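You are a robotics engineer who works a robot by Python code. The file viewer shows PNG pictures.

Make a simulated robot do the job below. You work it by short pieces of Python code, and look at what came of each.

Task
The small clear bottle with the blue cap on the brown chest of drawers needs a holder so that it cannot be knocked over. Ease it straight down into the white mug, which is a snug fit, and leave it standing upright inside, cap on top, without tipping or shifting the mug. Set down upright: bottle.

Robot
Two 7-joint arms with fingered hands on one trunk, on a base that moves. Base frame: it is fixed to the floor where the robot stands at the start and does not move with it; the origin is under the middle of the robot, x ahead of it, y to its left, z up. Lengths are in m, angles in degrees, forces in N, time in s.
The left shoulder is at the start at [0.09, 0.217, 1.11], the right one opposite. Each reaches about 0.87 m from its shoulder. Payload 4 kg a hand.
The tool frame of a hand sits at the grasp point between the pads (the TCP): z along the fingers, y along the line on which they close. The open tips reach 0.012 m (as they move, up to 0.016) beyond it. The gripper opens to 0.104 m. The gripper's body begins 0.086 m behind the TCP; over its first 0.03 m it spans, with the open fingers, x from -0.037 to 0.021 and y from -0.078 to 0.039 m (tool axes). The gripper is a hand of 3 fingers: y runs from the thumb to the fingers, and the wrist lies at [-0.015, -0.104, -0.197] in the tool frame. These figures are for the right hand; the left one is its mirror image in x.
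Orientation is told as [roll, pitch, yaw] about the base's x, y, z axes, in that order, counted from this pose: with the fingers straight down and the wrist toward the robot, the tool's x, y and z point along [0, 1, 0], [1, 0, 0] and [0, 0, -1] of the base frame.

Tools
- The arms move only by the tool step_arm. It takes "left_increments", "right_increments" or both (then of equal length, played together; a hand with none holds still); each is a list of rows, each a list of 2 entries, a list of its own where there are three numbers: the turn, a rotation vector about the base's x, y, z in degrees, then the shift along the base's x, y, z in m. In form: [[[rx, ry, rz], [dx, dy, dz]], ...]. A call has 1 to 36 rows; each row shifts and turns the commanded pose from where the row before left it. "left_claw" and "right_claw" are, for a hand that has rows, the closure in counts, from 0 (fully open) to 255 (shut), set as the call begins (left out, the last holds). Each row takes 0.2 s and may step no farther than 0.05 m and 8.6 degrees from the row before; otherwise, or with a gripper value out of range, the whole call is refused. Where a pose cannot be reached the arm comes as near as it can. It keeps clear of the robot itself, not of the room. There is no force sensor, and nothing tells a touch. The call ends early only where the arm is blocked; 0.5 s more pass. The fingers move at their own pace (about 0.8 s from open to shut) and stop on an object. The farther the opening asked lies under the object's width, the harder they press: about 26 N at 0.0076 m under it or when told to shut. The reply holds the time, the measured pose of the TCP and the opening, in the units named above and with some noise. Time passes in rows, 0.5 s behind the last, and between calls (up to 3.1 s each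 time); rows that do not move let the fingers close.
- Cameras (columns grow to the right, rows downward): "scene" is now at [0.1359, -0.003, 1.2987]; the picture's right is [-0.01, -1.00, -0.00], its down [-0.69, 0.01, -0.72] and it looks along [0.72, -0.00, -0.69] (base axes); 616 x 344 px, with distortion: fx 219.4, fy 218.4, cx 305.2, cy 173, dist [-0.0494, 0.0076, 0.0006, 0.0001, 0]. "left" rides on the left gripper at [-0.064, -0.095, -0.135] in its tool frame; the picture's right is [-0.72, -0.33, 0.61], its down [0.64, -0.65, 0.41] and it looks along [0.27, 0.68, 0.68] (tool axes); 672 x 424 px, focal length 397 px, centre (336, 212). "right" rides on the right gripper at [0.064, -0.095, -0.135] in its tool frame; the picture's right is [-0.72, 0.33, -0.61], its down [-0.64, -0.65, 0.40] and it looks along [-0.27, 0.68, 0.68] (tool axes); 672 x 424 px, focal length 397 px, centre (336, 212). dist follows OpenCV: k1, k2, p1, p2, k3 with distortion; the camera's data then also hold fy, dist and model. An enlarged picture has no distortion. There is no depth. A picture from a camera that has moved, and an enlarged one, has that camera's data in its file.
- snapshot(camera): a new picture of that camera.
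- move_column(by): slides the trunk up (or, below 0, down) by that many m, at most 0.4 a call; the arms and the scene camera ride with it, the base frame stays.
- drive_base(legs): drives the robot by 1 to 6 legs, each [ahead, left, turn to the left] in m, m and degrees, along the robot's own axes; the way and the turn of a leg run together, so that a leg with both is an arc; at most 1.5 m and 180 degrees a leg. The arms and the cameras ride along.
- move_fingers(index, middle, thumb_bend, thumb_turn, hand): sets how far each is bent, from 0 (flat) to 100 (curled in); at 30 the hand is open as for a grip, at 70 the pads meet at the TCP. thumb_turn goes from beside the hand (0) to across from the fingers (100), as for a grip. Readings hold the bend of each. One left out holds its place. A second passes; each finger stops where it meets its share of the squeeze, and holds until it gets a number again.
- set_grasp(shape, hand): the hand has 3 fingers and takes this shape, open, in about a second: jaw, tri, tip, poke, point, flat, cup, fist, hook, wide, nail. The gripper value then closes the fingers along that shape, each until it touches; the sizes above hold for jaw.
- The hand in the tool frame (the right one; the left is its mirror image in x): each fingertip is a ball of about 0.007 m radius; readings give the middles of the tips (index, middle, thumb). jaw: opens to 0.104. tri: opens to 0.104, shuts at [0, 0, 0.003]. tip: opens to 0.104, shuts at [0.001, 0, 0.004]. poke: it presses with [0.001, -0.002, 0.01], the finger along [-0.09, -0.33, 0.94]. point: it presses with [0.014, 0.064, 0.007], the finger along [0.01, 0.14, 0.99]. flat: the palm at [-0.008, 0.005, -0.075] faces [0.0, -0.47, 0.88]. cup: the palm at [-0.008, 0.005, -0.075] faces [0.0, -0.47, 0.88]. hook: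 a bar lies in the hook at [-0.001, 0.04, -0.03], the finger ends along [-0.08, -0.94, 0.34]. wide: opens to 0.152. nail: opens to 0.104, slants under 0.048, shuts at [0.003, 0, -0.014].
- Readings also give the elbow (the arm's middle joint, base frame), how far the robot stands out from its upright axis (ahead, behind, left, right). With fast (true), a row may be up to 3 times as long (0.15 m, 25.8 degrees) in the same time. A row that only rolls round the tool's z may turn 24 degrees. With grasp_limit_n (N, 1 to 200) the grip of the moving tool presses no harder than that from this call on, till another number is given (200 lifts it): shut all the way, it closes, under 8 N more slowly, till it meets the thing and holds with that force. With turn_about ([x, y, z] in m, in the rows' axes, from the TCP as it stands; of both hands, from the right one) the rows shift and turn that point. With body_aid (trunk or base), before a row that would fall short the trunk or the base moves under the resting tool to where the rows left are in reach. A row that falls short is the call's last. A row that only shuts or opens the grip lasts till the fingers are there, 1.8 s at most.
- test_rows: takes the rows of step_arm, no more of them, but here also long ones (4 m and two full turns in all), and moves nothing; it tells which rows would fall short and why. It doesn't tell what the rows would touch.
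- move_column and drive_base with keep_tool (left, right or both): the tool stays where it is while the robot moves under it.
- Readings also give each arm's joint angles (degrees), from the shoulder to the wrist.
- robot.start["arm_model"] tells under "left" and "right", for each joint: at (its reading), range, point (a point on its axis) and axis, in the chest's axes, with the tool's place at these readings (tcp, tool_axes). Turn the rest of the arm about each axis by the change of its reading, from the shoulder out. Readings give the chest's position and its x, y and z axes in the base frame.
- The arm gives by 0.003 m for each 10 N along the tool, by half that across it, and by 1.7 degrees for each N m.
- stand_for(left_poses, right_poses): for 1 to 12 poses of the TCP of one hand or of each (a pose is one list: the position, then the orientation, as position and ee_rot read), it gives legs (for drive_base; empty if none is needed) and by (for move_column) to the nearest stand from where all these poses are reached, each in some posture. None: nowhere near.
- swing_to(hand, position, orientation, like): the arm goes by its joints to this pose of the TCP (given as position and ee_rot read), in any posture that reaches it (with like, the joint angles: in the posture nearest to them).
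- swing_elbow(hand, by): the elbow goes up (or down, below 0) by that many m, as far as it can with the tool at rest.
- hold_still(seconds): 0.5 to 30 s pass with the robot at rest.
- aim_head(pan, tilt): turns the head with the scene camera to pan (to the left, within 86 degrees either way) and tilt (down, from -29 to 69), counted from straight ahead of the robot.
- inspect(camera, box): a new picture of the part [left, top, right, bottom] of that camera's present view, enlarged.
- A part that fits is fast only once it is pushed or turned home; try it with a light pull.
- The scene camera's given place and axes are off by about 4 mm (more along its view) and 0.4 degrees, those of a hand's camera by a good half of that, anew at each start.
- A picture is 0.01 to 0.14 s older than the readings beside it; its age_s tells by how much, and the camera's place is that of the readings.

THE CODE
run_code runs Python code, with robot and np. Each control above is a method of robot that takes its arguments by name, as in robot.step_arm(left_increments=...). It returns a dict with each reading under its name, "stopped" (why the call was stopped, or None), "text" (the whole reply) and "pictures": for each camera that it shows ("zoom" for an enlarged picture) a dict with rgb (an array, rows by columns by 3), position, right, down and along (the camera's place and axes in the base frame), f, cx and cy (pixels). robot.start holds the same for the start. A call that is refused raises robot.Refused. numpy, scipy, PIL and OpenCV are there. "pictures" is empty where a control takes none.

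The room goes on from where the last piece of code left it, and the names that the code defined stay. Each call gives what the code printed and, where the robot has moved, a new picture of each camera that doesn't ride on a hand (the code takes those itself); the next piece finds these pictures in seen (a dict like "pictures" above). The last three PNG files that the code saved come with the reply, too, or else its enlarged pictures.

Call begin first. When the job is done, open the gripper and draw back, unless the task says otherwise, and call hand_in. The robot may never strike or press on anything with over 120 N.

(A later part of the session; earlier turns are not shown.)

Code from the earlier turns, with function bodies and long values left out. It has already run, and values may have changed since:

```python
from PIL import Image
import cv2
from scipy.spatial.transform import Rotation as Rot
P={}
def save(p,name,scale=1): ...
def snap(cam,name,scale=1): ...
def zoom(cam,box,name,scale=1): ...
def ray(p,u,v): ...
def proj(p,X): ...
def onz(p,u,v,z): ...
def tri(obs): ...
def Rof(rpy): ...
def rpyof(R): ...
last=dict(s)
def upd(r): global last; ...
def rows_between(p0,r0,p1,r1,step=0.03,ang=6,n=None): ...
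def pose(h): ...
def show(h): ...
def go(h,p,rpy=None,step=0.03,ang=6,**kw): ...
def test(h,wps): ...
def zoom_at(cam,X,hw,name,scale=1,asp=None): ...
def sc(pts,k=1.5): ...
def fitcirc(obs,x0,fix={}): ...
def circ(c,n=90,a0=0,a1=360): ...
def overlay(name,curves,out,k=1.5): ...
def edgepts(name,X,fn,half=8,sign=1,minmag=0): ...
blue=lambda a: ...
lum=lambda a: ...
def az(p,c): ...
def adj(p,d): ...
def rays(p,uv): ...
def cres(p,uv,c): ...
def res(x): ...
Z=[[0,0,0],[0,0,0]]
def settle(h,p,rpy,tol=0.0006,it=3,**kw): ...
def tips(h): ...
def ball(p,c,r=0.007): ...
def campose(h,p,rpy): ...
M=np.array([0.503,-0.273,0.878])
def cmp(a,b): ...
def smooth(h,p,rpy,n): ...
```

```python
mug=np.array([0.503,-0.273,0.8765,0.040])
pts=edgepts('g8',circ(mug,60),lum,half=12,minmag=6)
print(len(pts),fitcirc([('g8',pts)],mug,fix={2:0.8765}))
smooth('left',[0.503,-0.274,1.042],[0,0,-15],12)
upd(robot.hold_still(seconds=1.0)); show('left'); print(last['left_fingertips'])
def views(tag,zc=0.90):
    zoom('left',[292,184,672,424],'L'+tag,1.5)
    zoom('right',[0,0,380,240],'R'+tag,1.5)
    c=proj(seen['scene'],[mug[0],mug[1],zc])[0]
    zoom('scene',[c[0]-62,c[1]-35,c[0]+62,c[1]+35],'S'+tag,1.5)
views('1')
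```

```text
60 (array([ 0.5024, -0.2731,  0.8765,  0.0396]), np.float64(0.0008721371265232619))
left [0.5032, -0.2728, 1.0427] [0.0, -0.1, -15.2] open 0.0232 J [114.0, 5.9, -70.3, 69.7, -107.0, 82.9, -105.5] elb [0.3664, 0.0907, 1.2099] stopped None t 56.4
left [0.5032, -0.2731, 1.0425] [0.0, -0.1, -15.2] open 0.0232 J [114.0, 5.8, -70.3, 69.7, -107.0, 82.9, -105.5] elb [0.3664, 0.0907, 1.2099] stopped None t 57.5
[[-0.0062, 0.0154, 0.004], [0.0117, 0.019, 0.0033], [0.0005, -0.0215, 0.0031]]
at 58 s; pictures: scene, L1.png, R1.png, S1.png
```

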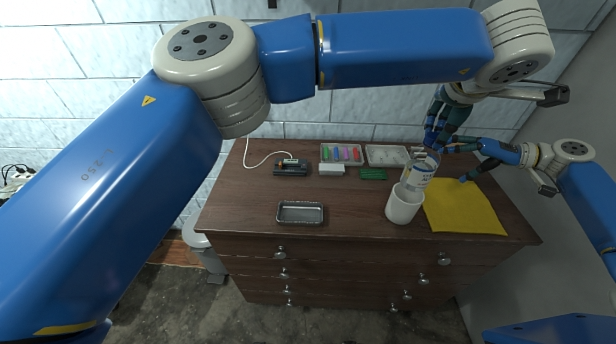

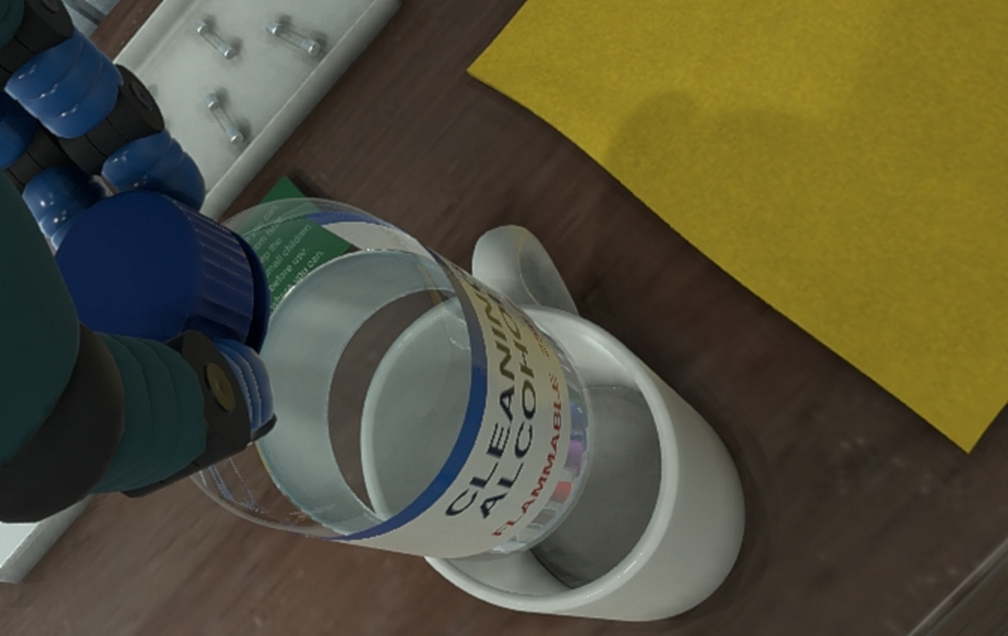

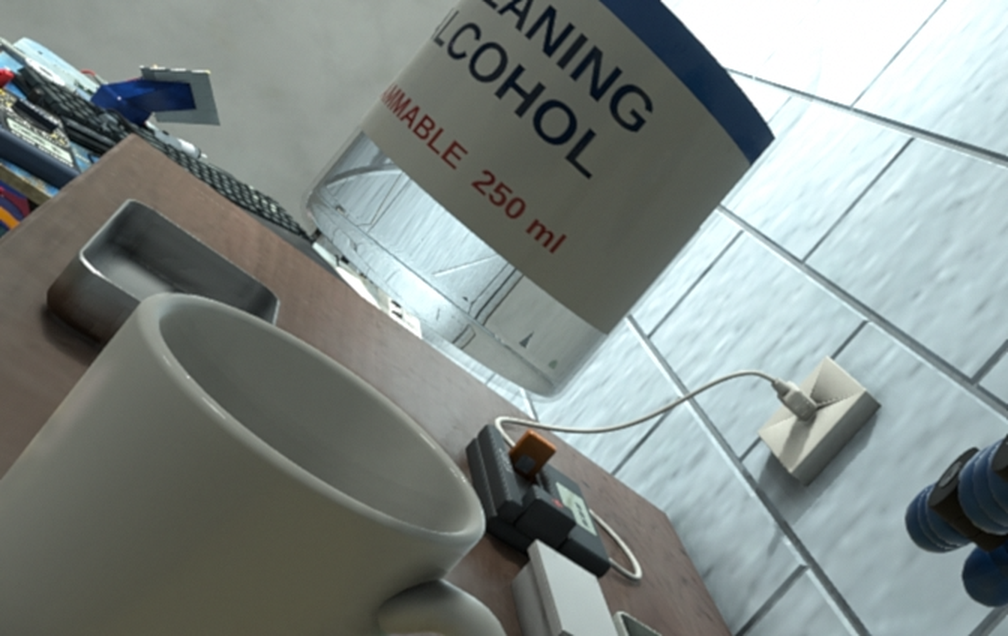

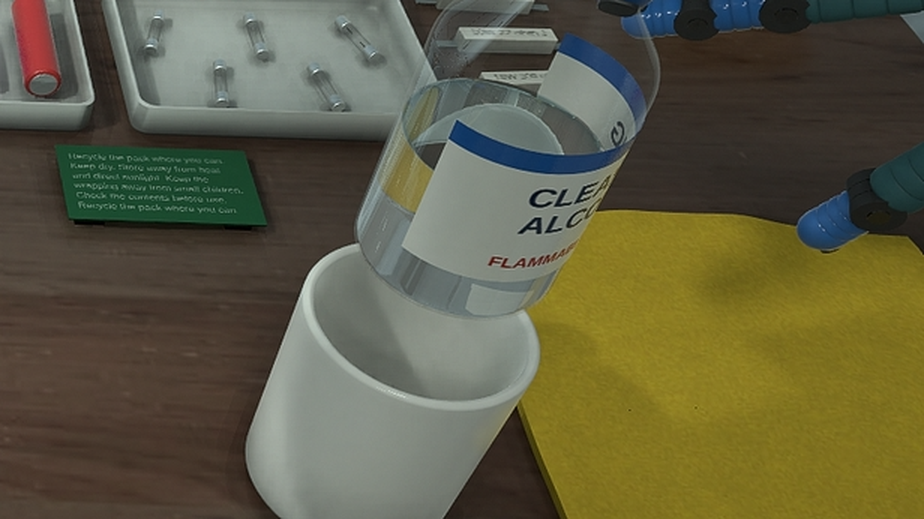

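```python
def rect(name,z0=0.83,z1=1.0,hw=0.055,k=5000,c=None):
    p=P[name]; c=mug[:2] if c is None else c
    d=c-np.array(p['position'])[:2]; d/=np.linalg.norm(d); e=np.array([d[1],-d[0],0])
    xs=np.arange(-hw,hw,1/k); zs=np.arange(z1,z0,-1/k)
    XX,ZZ=np.meshgrid(xs,zs)
    X=np.array([c[0],c[1],0])+XX.reshape(-1,1)*e+ZZ.reshape(-1,1)*np.array([0,0,1.])
    uv=proj(p,X).astype(np.float32).reshape(*XX.shape,2)
    return cv2.remap(p['rgb'],uv[...,0],uv[...,1],cv2.INTER_CUBIC),e,xs,zs
def rects(tag,z0=0.83,z1=1.0,cams='RSL'):
    out=[]
    for cm in cams:
        im,e,xs,zs=rect(cm+tag,z0,z1); im=(255*(im/255.)**0.75).astype(np.uint8)
        for x,col in((-0.04,(255,0,0)),(0.04,(255,0,0)),(-0.032,(0,255,0)),(0.032,(0,255,0)),(0,(255,255,0))):
            i=np.argmin(abs(xs-x)); im[::4,i]=col
        for z in np.arange(np.ceil(z0*100)/100,z1,0.01):
            j=np.argmin(abs(zs-z)); im[j,:12]=(255,0,255); cv2.putText(im,'%.2f'%z,(13,j+4),0,0.35,(255,0,255),1)
        print(cm,'right axis',e); out.append(im)
    Image.fromarray(np.hstack(out)).save('rect'+tag+'.png')
rects('1',0.82,1.0)
```

```text
R right axis [ 0.9669 -0.2553  0.    ]
S right axis [-0.5909 -0.8067  0.    ]
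L right axis [ 0.3373 -0.9414  0.    ]
at 58 s; pictures: rect1.png
```

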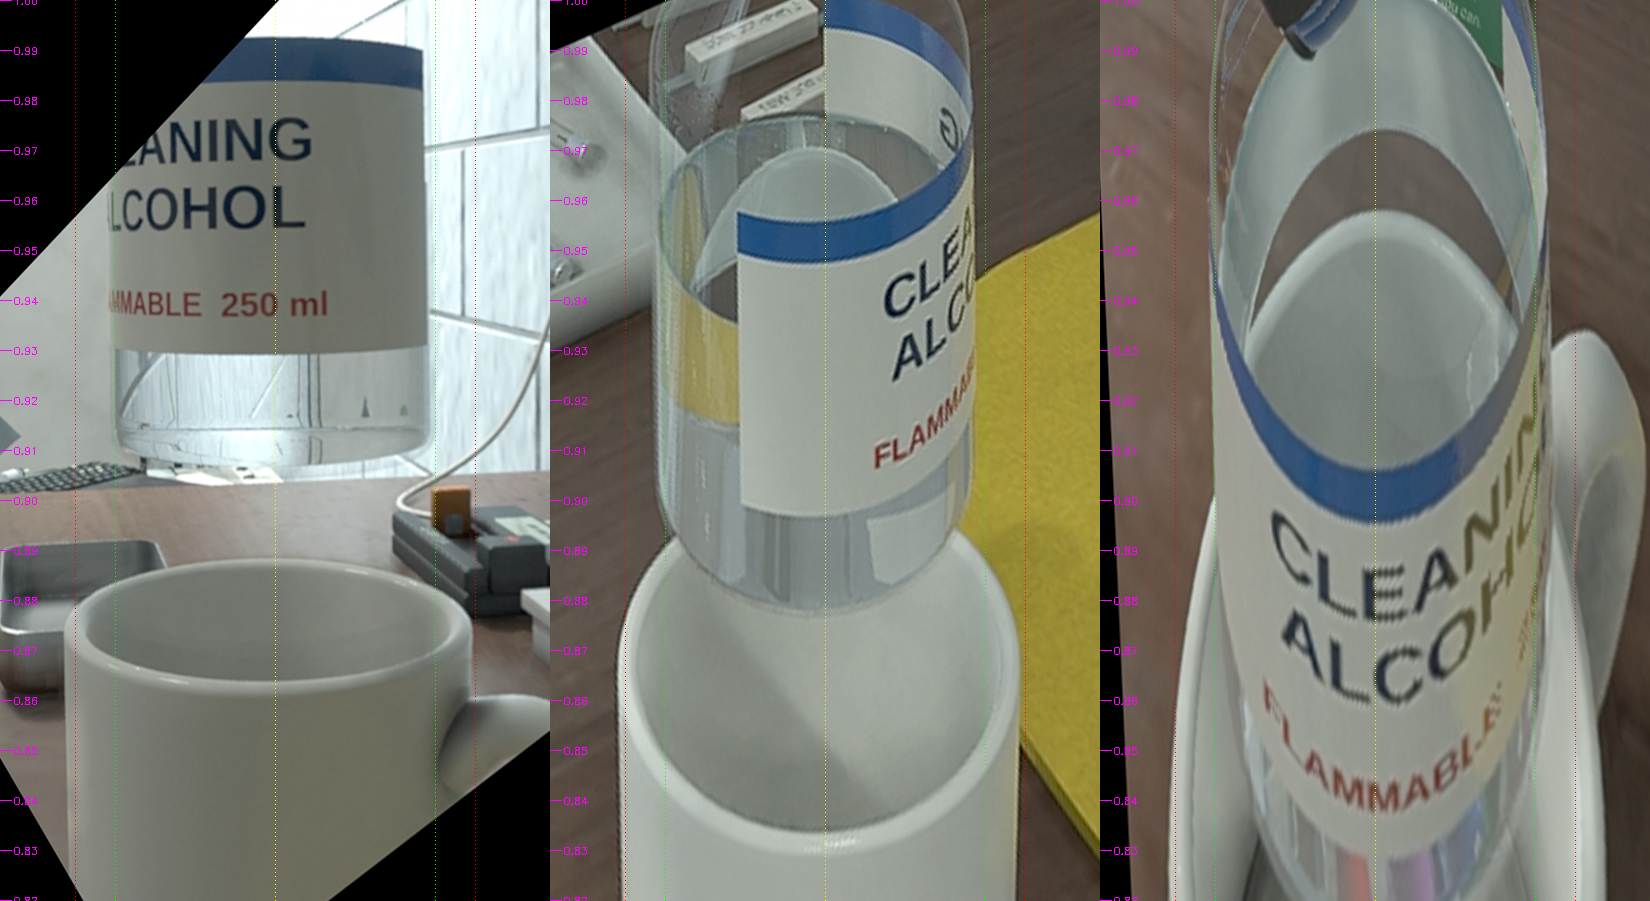

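```python
def strips(name,z0,z1,xc,k=10000,hw=0.055,w=0.006,sq=3):
    im,e,xs,zs=rect(name,z0,z1,k=k,hw=hw); im=(255*(im/255.)**0.75).astype(np.uint8)
    out=[]
    for x in xc:
        i0=np.argmin(abs(xs-(x-w))); st=im[:,i0:i0+int(2*w*k)]
        st=cv2.resize(st,(st.shape[1]*2,st.shape[0]//sq),interpolation=cv2.INTER_AREA).copy()
        for mm in range(0,int(2*w*1000)+1,2):
            st[::8,min(st.shape[1]-1,int(mm*k*2/1000))]=(255,0,0)
            cv2.putText(st,'%d'%round((x-w)*1000+mm),(int(mm*k*2/1000),12),0,0.35,(255,0,255),1)
        for z in np.arange(np.ceil(z0*100)/100,z1,0.02):
            j=np.argmin(abs(zs-z))//sq; cv2.putText(st,'%.2f'%z,(0,j+4),0,0.35,(0,255,0),1)
        out+=[st,np.zeros((st.shape[0],6,3),np.uint8)]
    return np.hstack(out)
a=strips('R1',0.81,1.01,[-0.036,0.034],w=0.008);b=strips('S1',0.81,1.01,[-0.036,0.034],w=0.008)
Image.fromarray(np.hstack([a,b])).save('strips.png')
```

```text
at 58 s; pictures: strips.png
```

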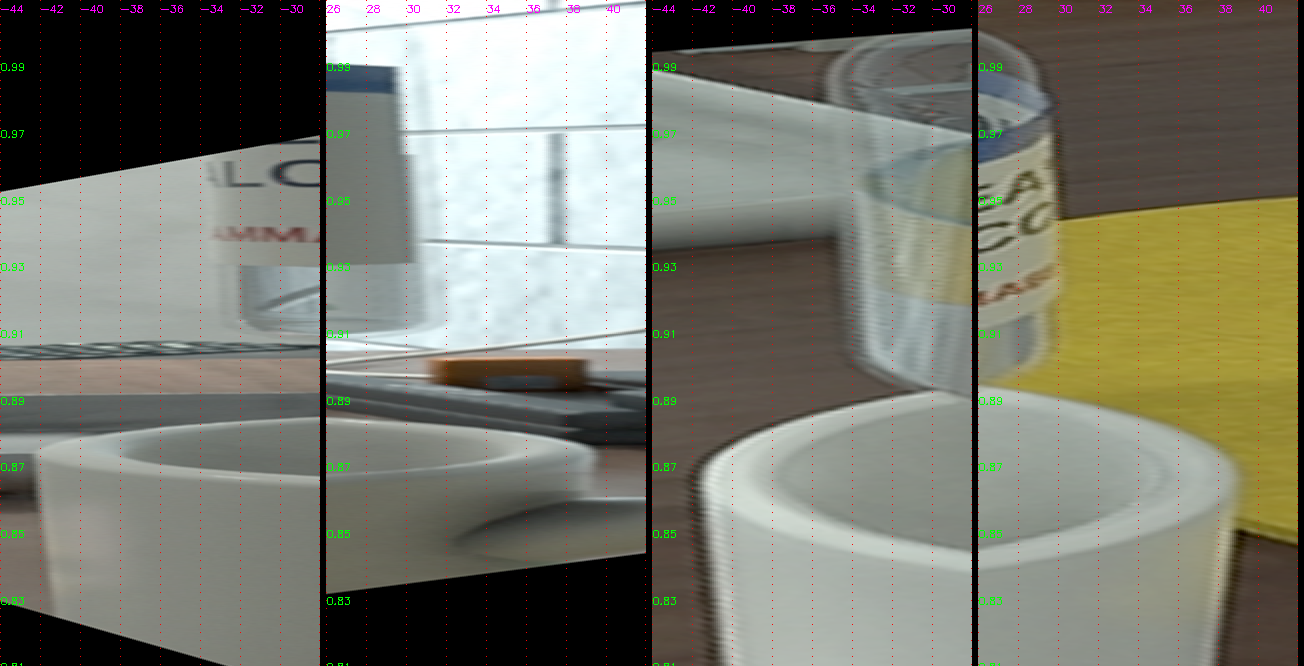

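```python
def nudge(d,rv=(0,0,0),n=5,h='left',wait=3):
    r=upd(robot.step_arm(**{h+'_increments':[[[float(a)/n for a in rv],[float(a)/n for a in d]]]*n+[Z]*wait}))
    if r['stopped']: print(r['text'])
    show(h); print(r[h+'_fingertips'])
def meas(tag,z0=0.81,z1=1.01):
    a=strips('R'+tag,z0,z1,[-0.036,0.034],w=0.008);b=strips('S'+tag,z0,z1,[-0.036,0.034],w=0.008)
    Image.fromarray(np.hstack([a,b])).save('strips'+tag+'.png')
nudge([0.0005,-0.0022,-0.021],[0.6,0.5,0],n=7)
views('2'); save(P['L2'],'L2b',1.5); rects('2',0.82,1.0); meas('2')
```

```text
left [0.5015, -0.2755, 1.022] [0.2, 0.4, -15.1] open 0.0229 J [112.6, 5.1, -71.7, 70.2, -107.8, 82.0, -104.4] elb [0.3693, 0.0877, 1.2023] stopped None t 60.4
[[-0.0068, 0.0157, 0.0039], [0.0117, 0.019, 0.0033], [-0.0005, -0.0219, 0.0028]]
R right axis [ 0.9669 -0.2553  0.    ]
S right axis [-0.591  -0.8066  0.    ]
L right axis [ 0.3489 -0.9371  0.    ]
at 61 s; pictures: scene, L2b.png, rect2.png, strips2.png
```

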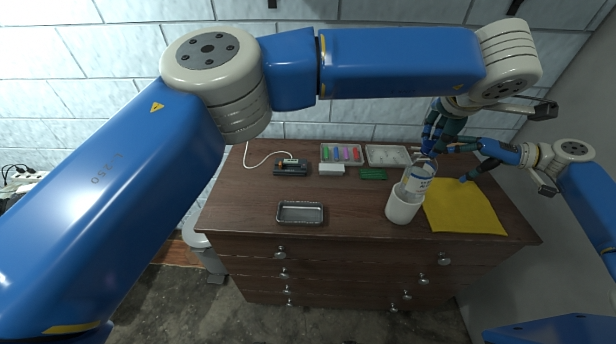

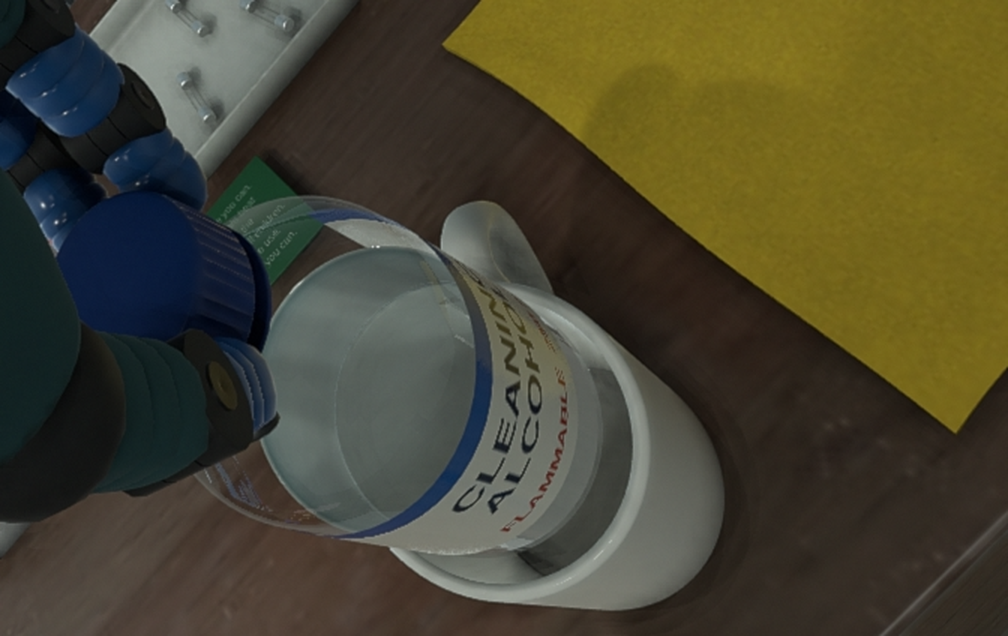

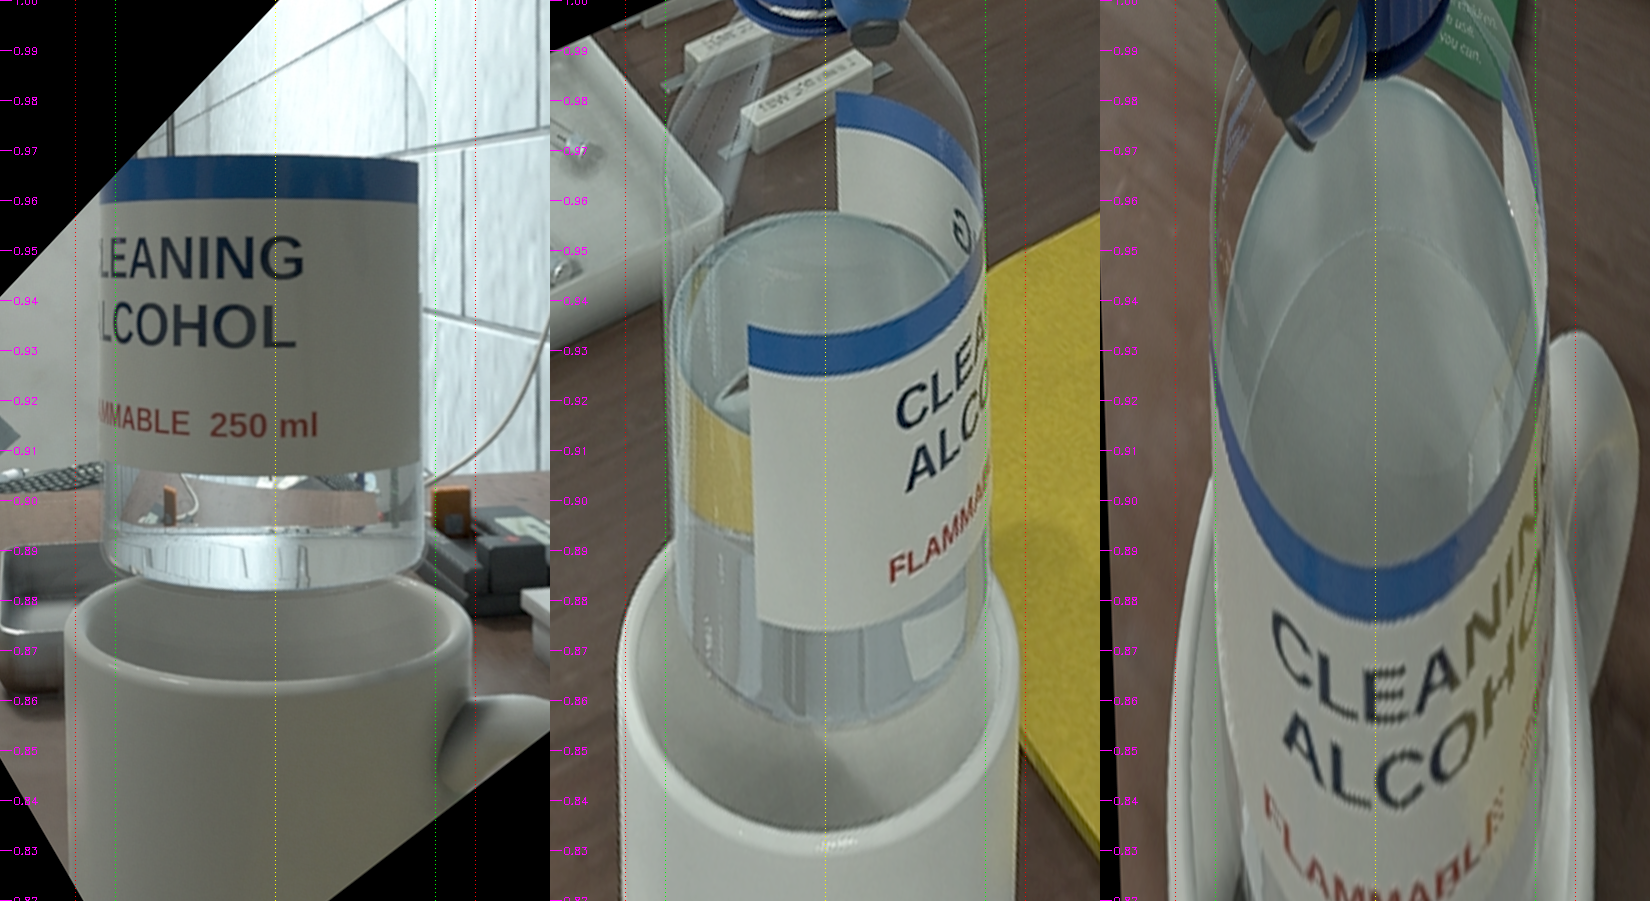

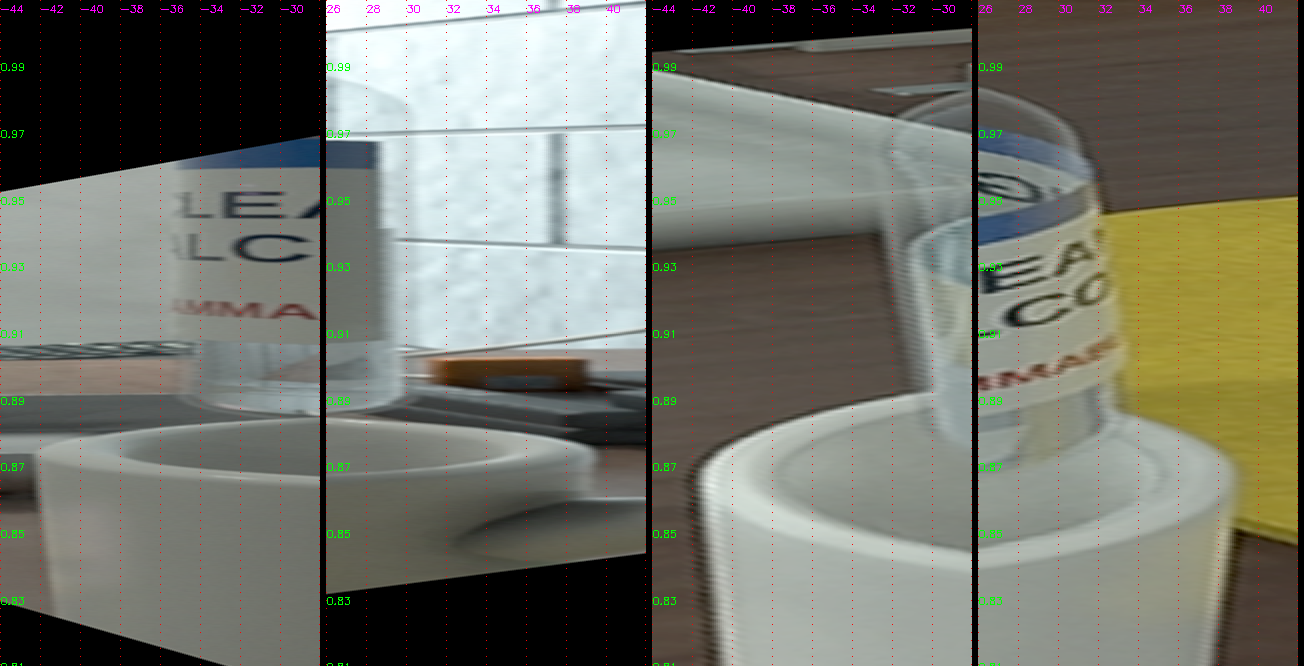

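```python
nudge([0.0012,-0.0016,-0.004],[1.0,-0.2,0],n=6,wait=5)
views('3'); save(P['L3'],'L3b',1.5); rects('3',0.82,1.0); meas('3')
```

```text
left [0.5035, -0.2758, 1.0173] [1.3, 0.9, -15.2] open 0.0229 J [112.7, 4.0, -72.3, 68.6, -107.6, 82.2, -105.5] elb [0.3696, 0.0862, 1.2014] stopped None t 63.0
[[-0.0068, 0.0157, 0.0039], [0.01, 0.0192, 0.0035], [-0.0001, -0.0227, 0.0032]]
R right axis [ 0.9669 -0.2553  0.    ]
S right axis [-0.5909 -0.8067  0.    ]
L right axis [ 0.3894 -0.9211  0.    ]
at 63 s; pictures: scene, L3b.png, rect3.png, strips3.png
```

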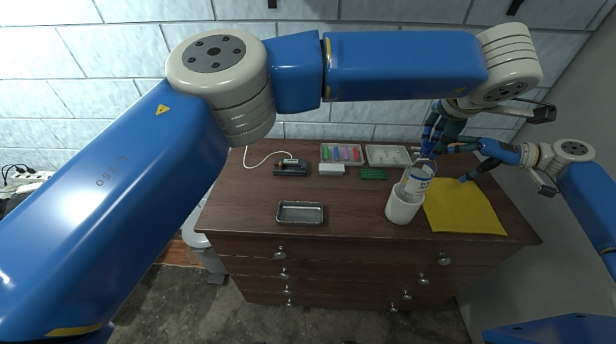

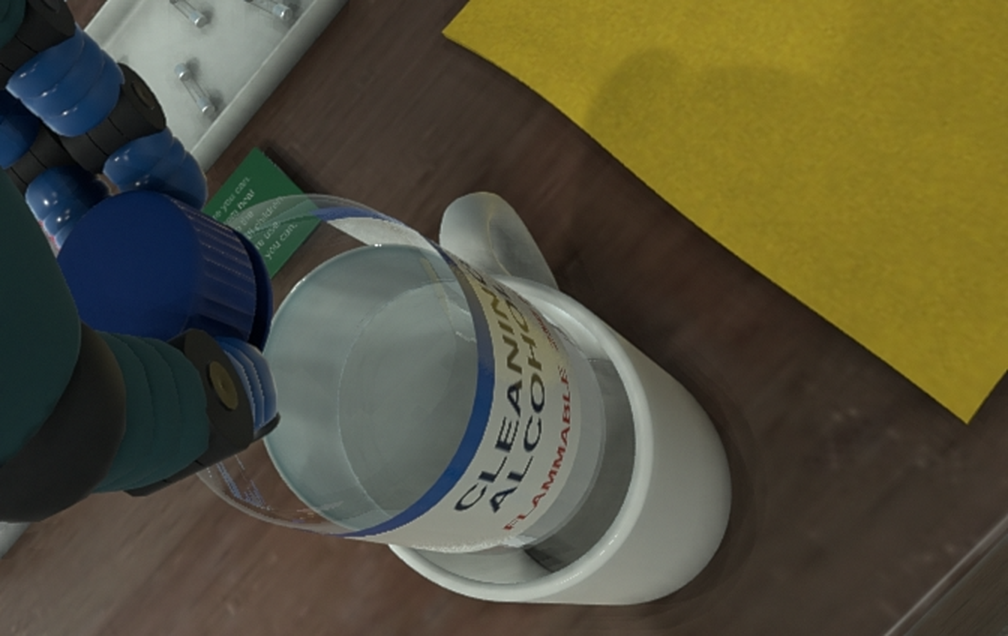

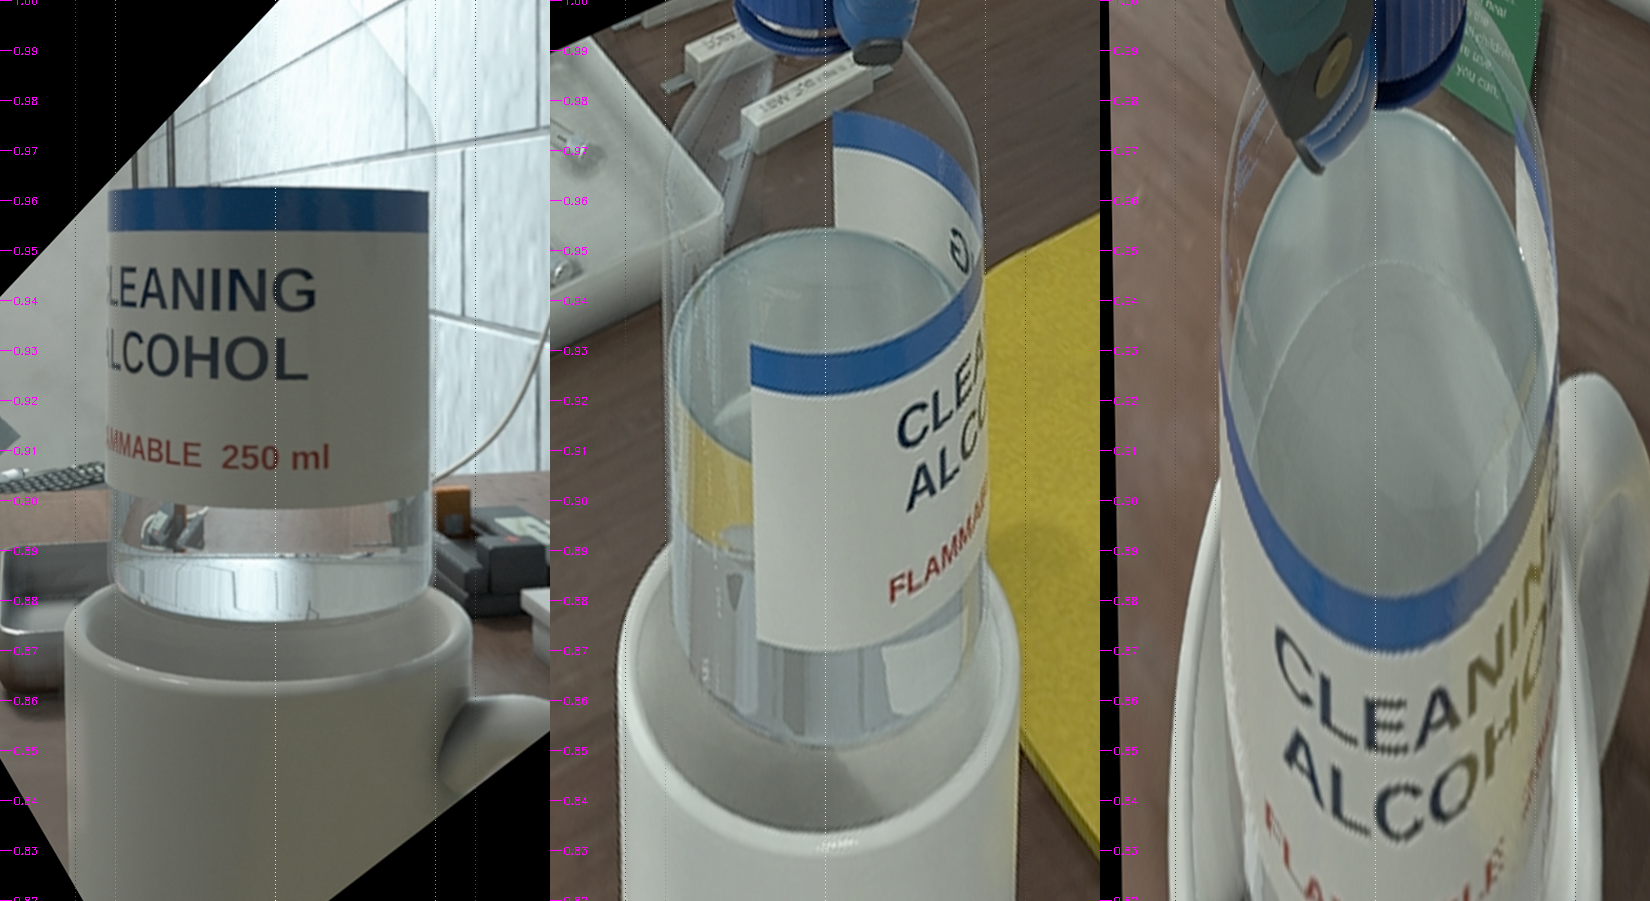

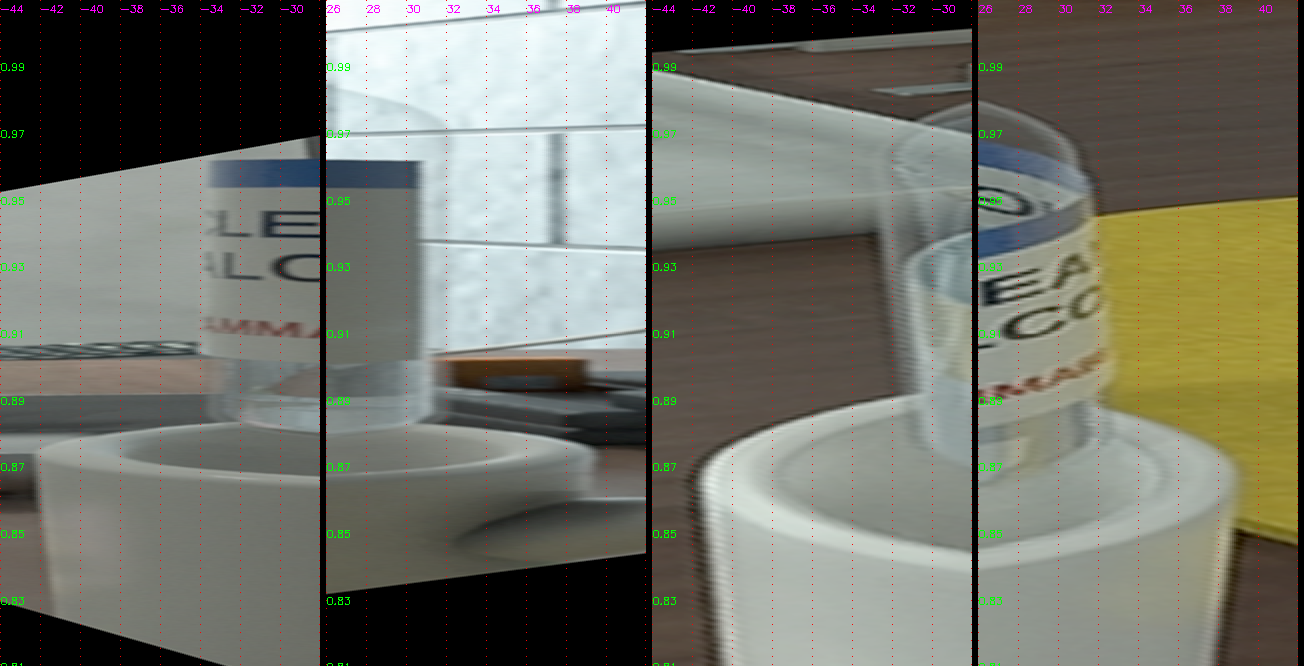

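```python
nudge([0.0,0.0003,-0.010],[0.8,-0.1,0],n=6,wait=5)
views('4'); save(P['L4'],'L4b',1.5); rects('4',0.82,1.0); meas('4')
```

```text
left [0.5037, -0.2769, 1.0071] [1.9, 0.6, -15.2] open 0.0233 J [112.4, 3.5, -73.2, 69.0, -108.3, 81.9, -104.8] elb [0.3706, 0.0836, 1.1963] stopped None t 65.5
[[-0.0068, 0.0157, 0.0039], [0.0094, 0.0187, 0.0042], [-0.0011, -0.0225, 0.0025]]
R right axis [ 0.9669 -0.2553  0.    ]
S right axis [-0.591  -0.8066  0.    ]
L right axis [ 0.3893 -0.9211  0.    ]
at 66 s; pictures: scene, L4b.png, rect4.png, strips4.png
```

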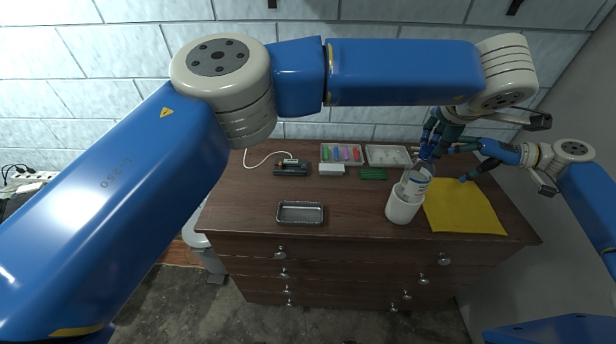

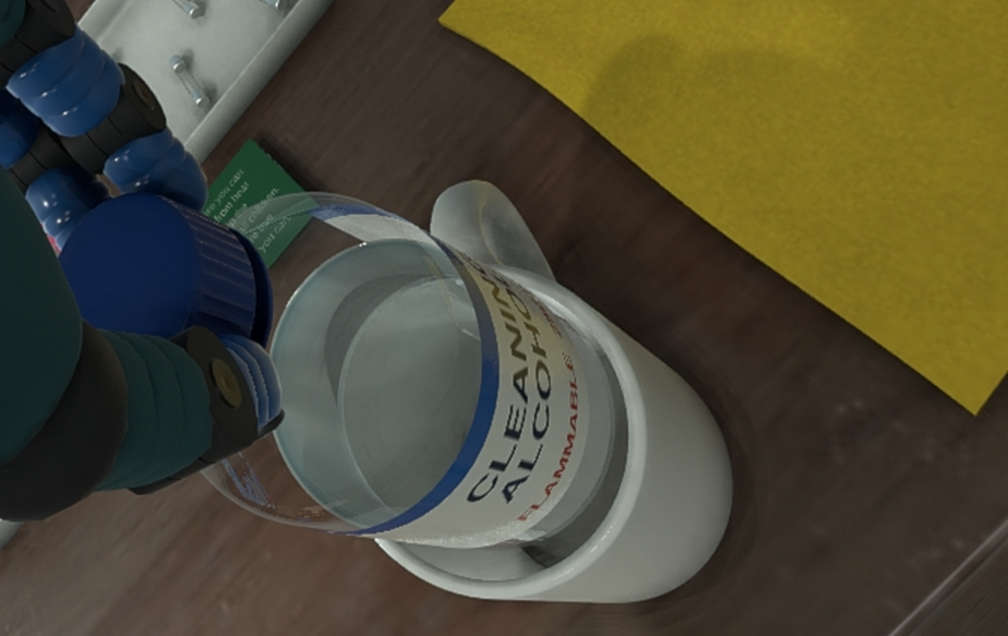

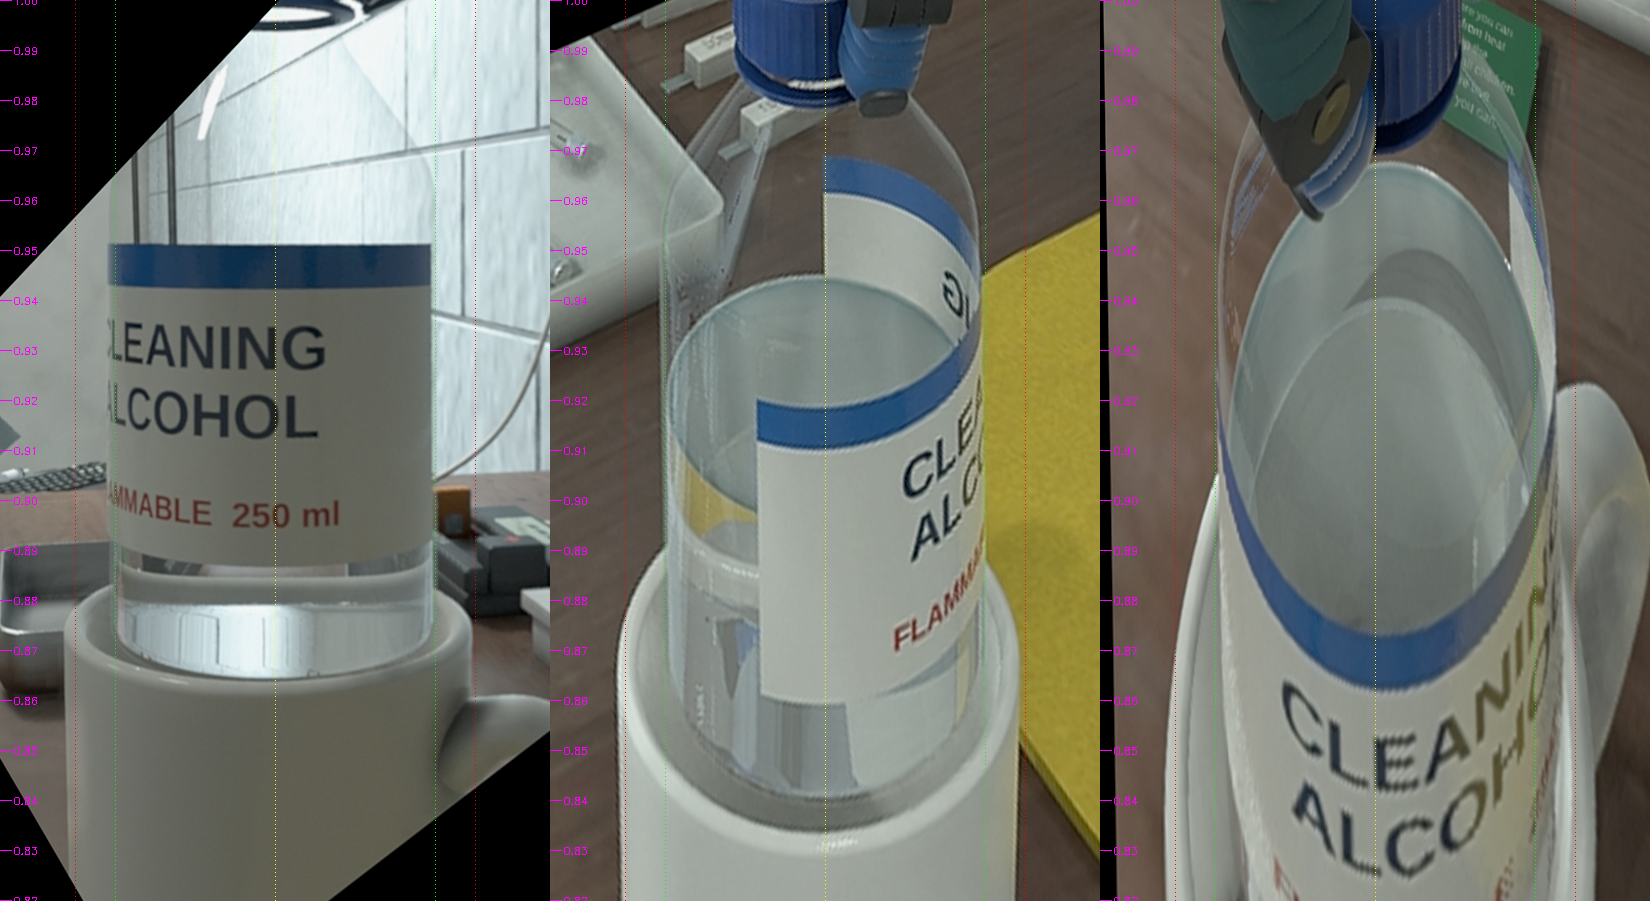

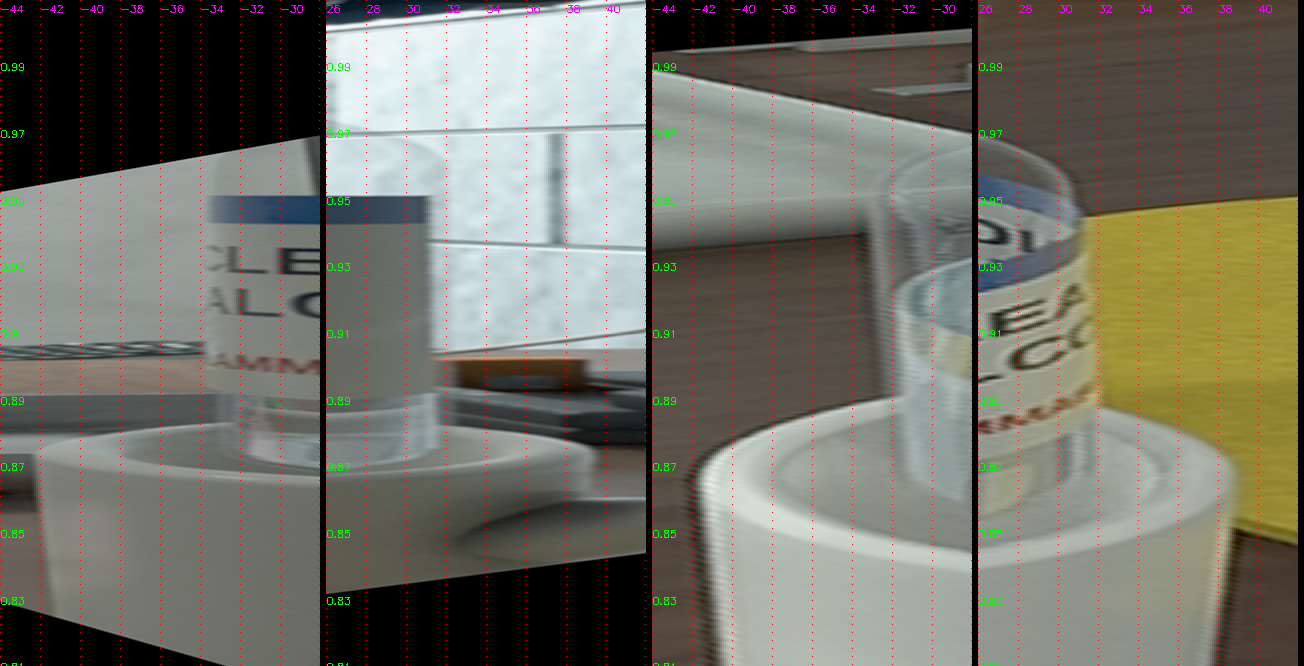

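```python
f1=('r1z',sc([(348,325),(510,176),(668,310),(505,473),(395,220),(625,220)]))
f2=('rm2',sc([(320,300),(400,286),(490,305),(550,355),(572,400)]))
f3=('g8',sc([(712,240),(745,185),(820,157),(900,178),(933,203)]))
print(fitcirc([f1,f2,f3],[0.503,-0.273,0.79,0.033]),fitcirc([f1,f2],[0.503,-0.273,0.79,0.033]))
nudge([-0.0004,0.0008,-0.040],[0.3,0,0],n=12,wait=2)
views('5'); save(P['L5'],'L5b',1.5); rects('5',0.82,1.0); meas('5')
```

```text
(array([ 0.503 , -0.2728,  0.7916,  0.0337]), np.float64(0.0006074537085347571)) (array([ 0.5032, -0.273 ,  0.7916,  0.0338]), np.float64(0.00046685926052987916))
left [0.5042, -0.2751, 0.9684] [2.5, 0.8, -15.1] open 0.0233 J [109.6, 2.4, -76.4, 70.3, -110.4, 79.8, -102.3] elb [0.3724, 0.0789, 1.1805] stopped None t 68.5
[[-0.0068, 0.0157, 0.0039], [0.0094, 0.0187, 0.0042], [-0.0011, -0.0225, 0.0025]]
R right axis [ 0.9669 -0.2553  0.    ]
S right axis [-0.5909 -0.8067  0.    ]
L right axis [ 0.4067 -0.9136  0.    ]
at 69 s; pictures: scene, L5b.png, rect5.png, strips5.png
```

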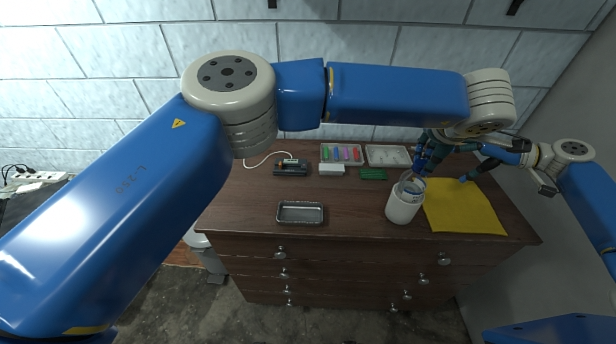

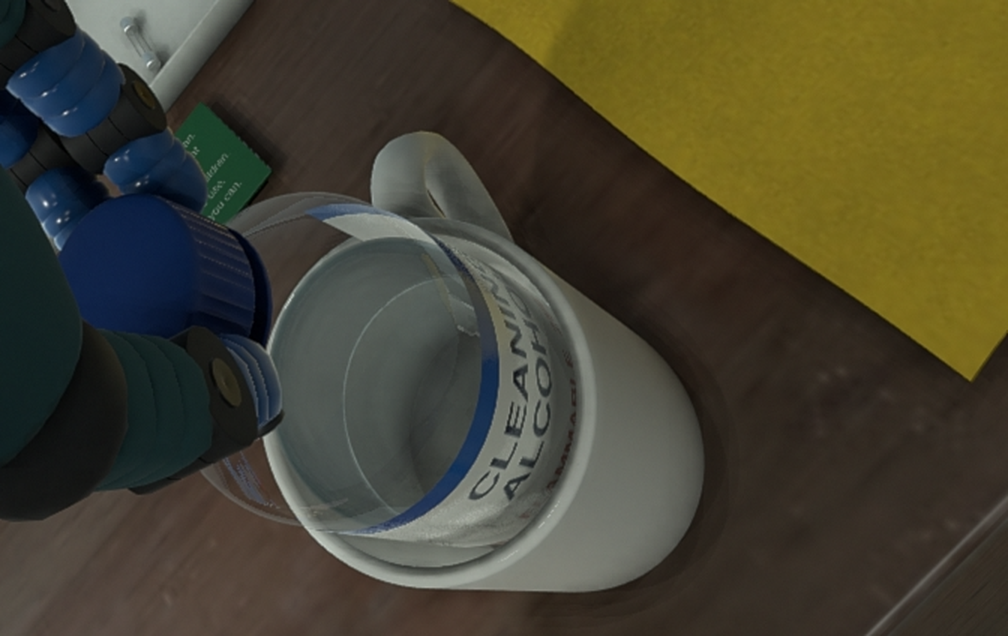

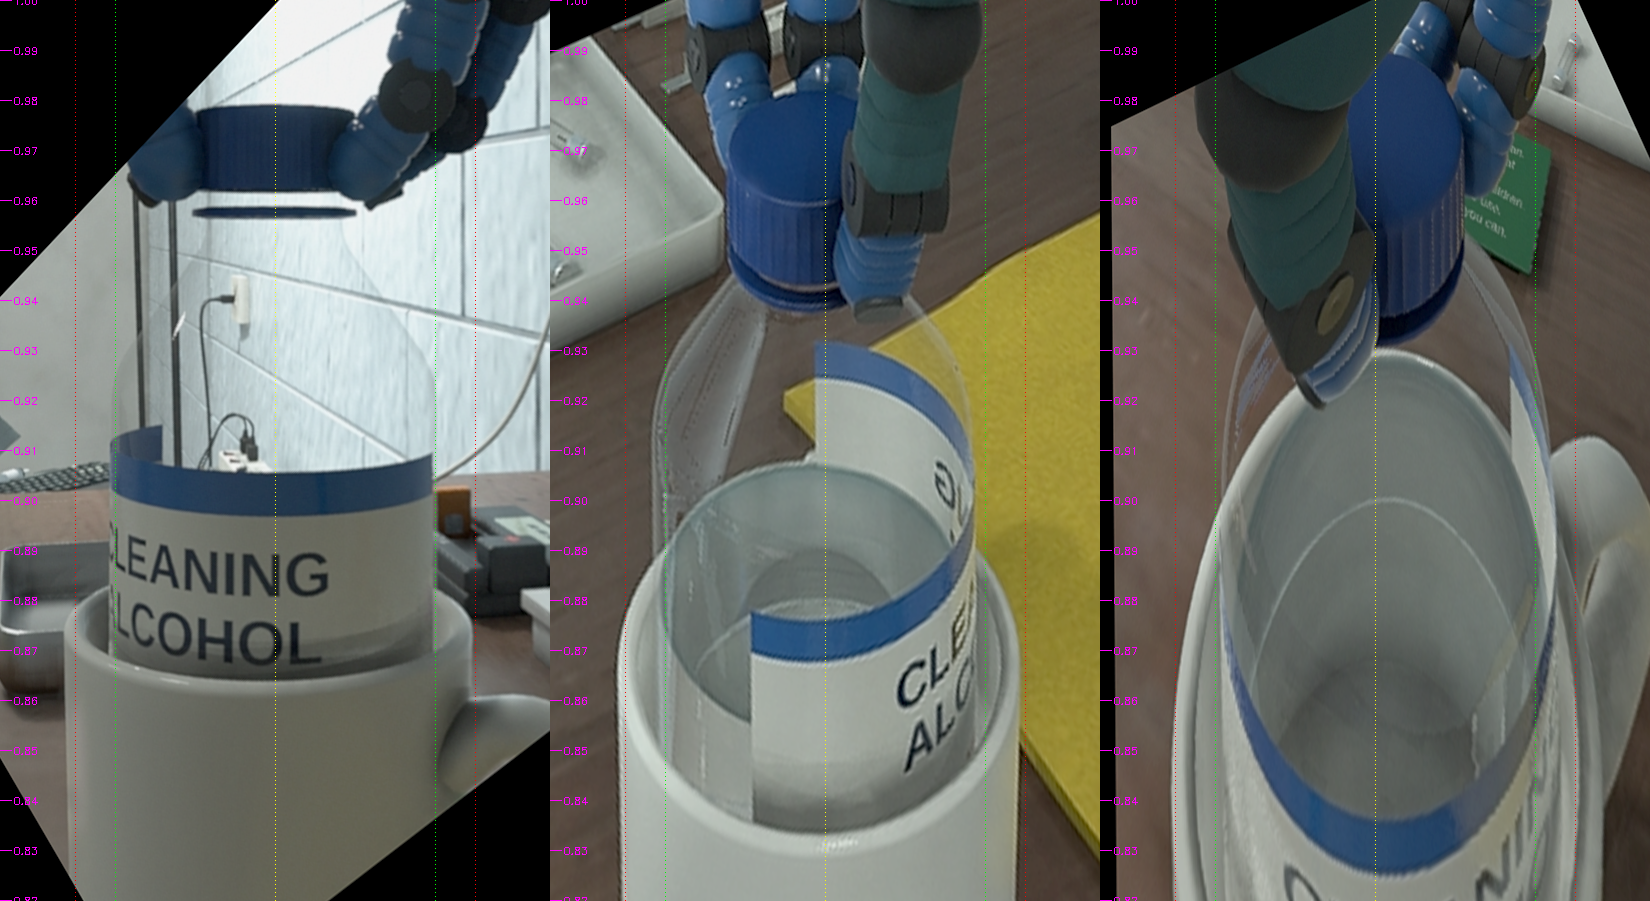

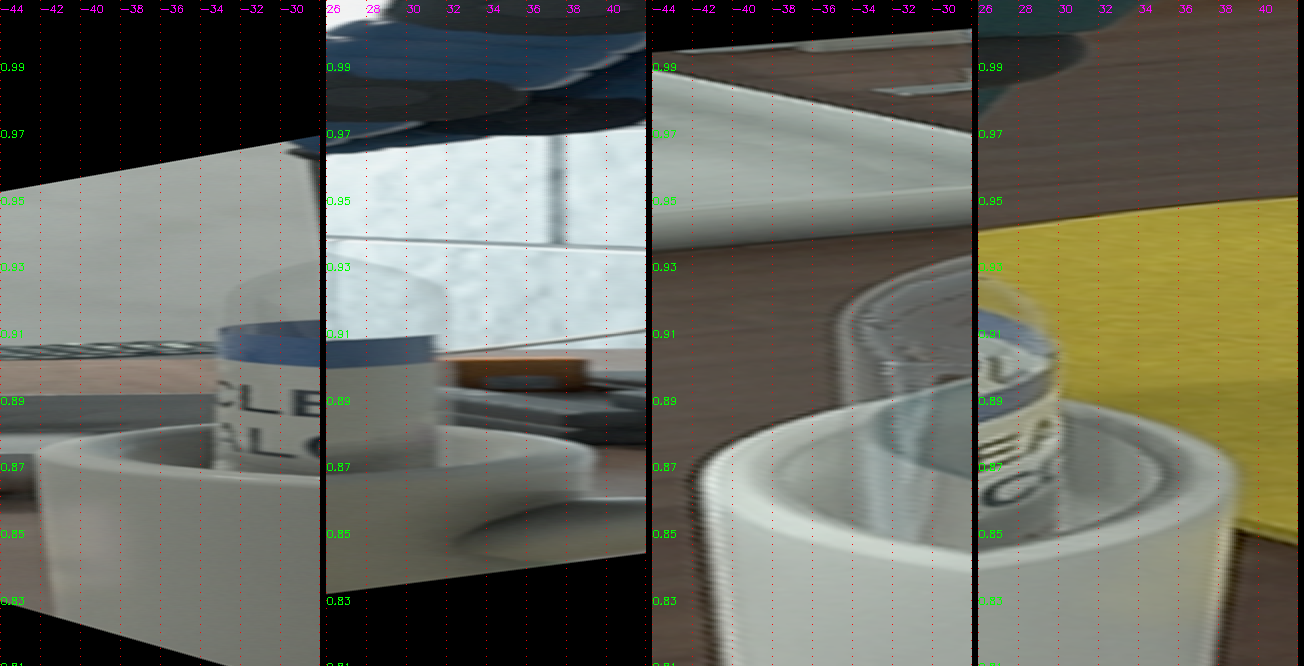

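```python
nudge([-0.0012,-0.0005,-0.012],n=4,wait=0)
nudge([0,0,-0.020],n=7,wait=2)
views('6'); save(P['L6'],'L6b',1.5); rects('6',0.82,1.0); meas('6')
```

```text
left [0.5025, -0.276, 0.9557] [2.7, 0.7, -15.2] open 0.0228 J [108.8, 2.1, -77.4, 71.0, -111.2, 79.1, -101.2] elb [0.3766, 0.0821, 1.1747] stopped None t 70.2
[[-0.0074, 0.0147, 0.0045], [0.0112, 0.0188, 0.004], [0.0, -0.0224, 0.0036]]
left [0.5026, -0.2763, 0.9351] [2.6, 0.8, -15.3] open 0.0228 J [107.3, 1.6, -79.0, 71.6, -112.5, 77.9, -99.8] elb [0.3731, 0.0792, 1.164] stopped None t 72.1
[[-0.0074, 0.0147, 0.0045], [0.0111, 0.0188, 0.0033], [0.0, -0.0224, 0.0036]]
R right axis [ 0.9666 -0.2562  0.    ]
S right axis [-0.5909 -0.8067  0.    ]
L right axis [ 0.3923 -0.9198  0.    ]
at 72 s; pictures: scene, L6b.png, rect6.png, strips6.png
```

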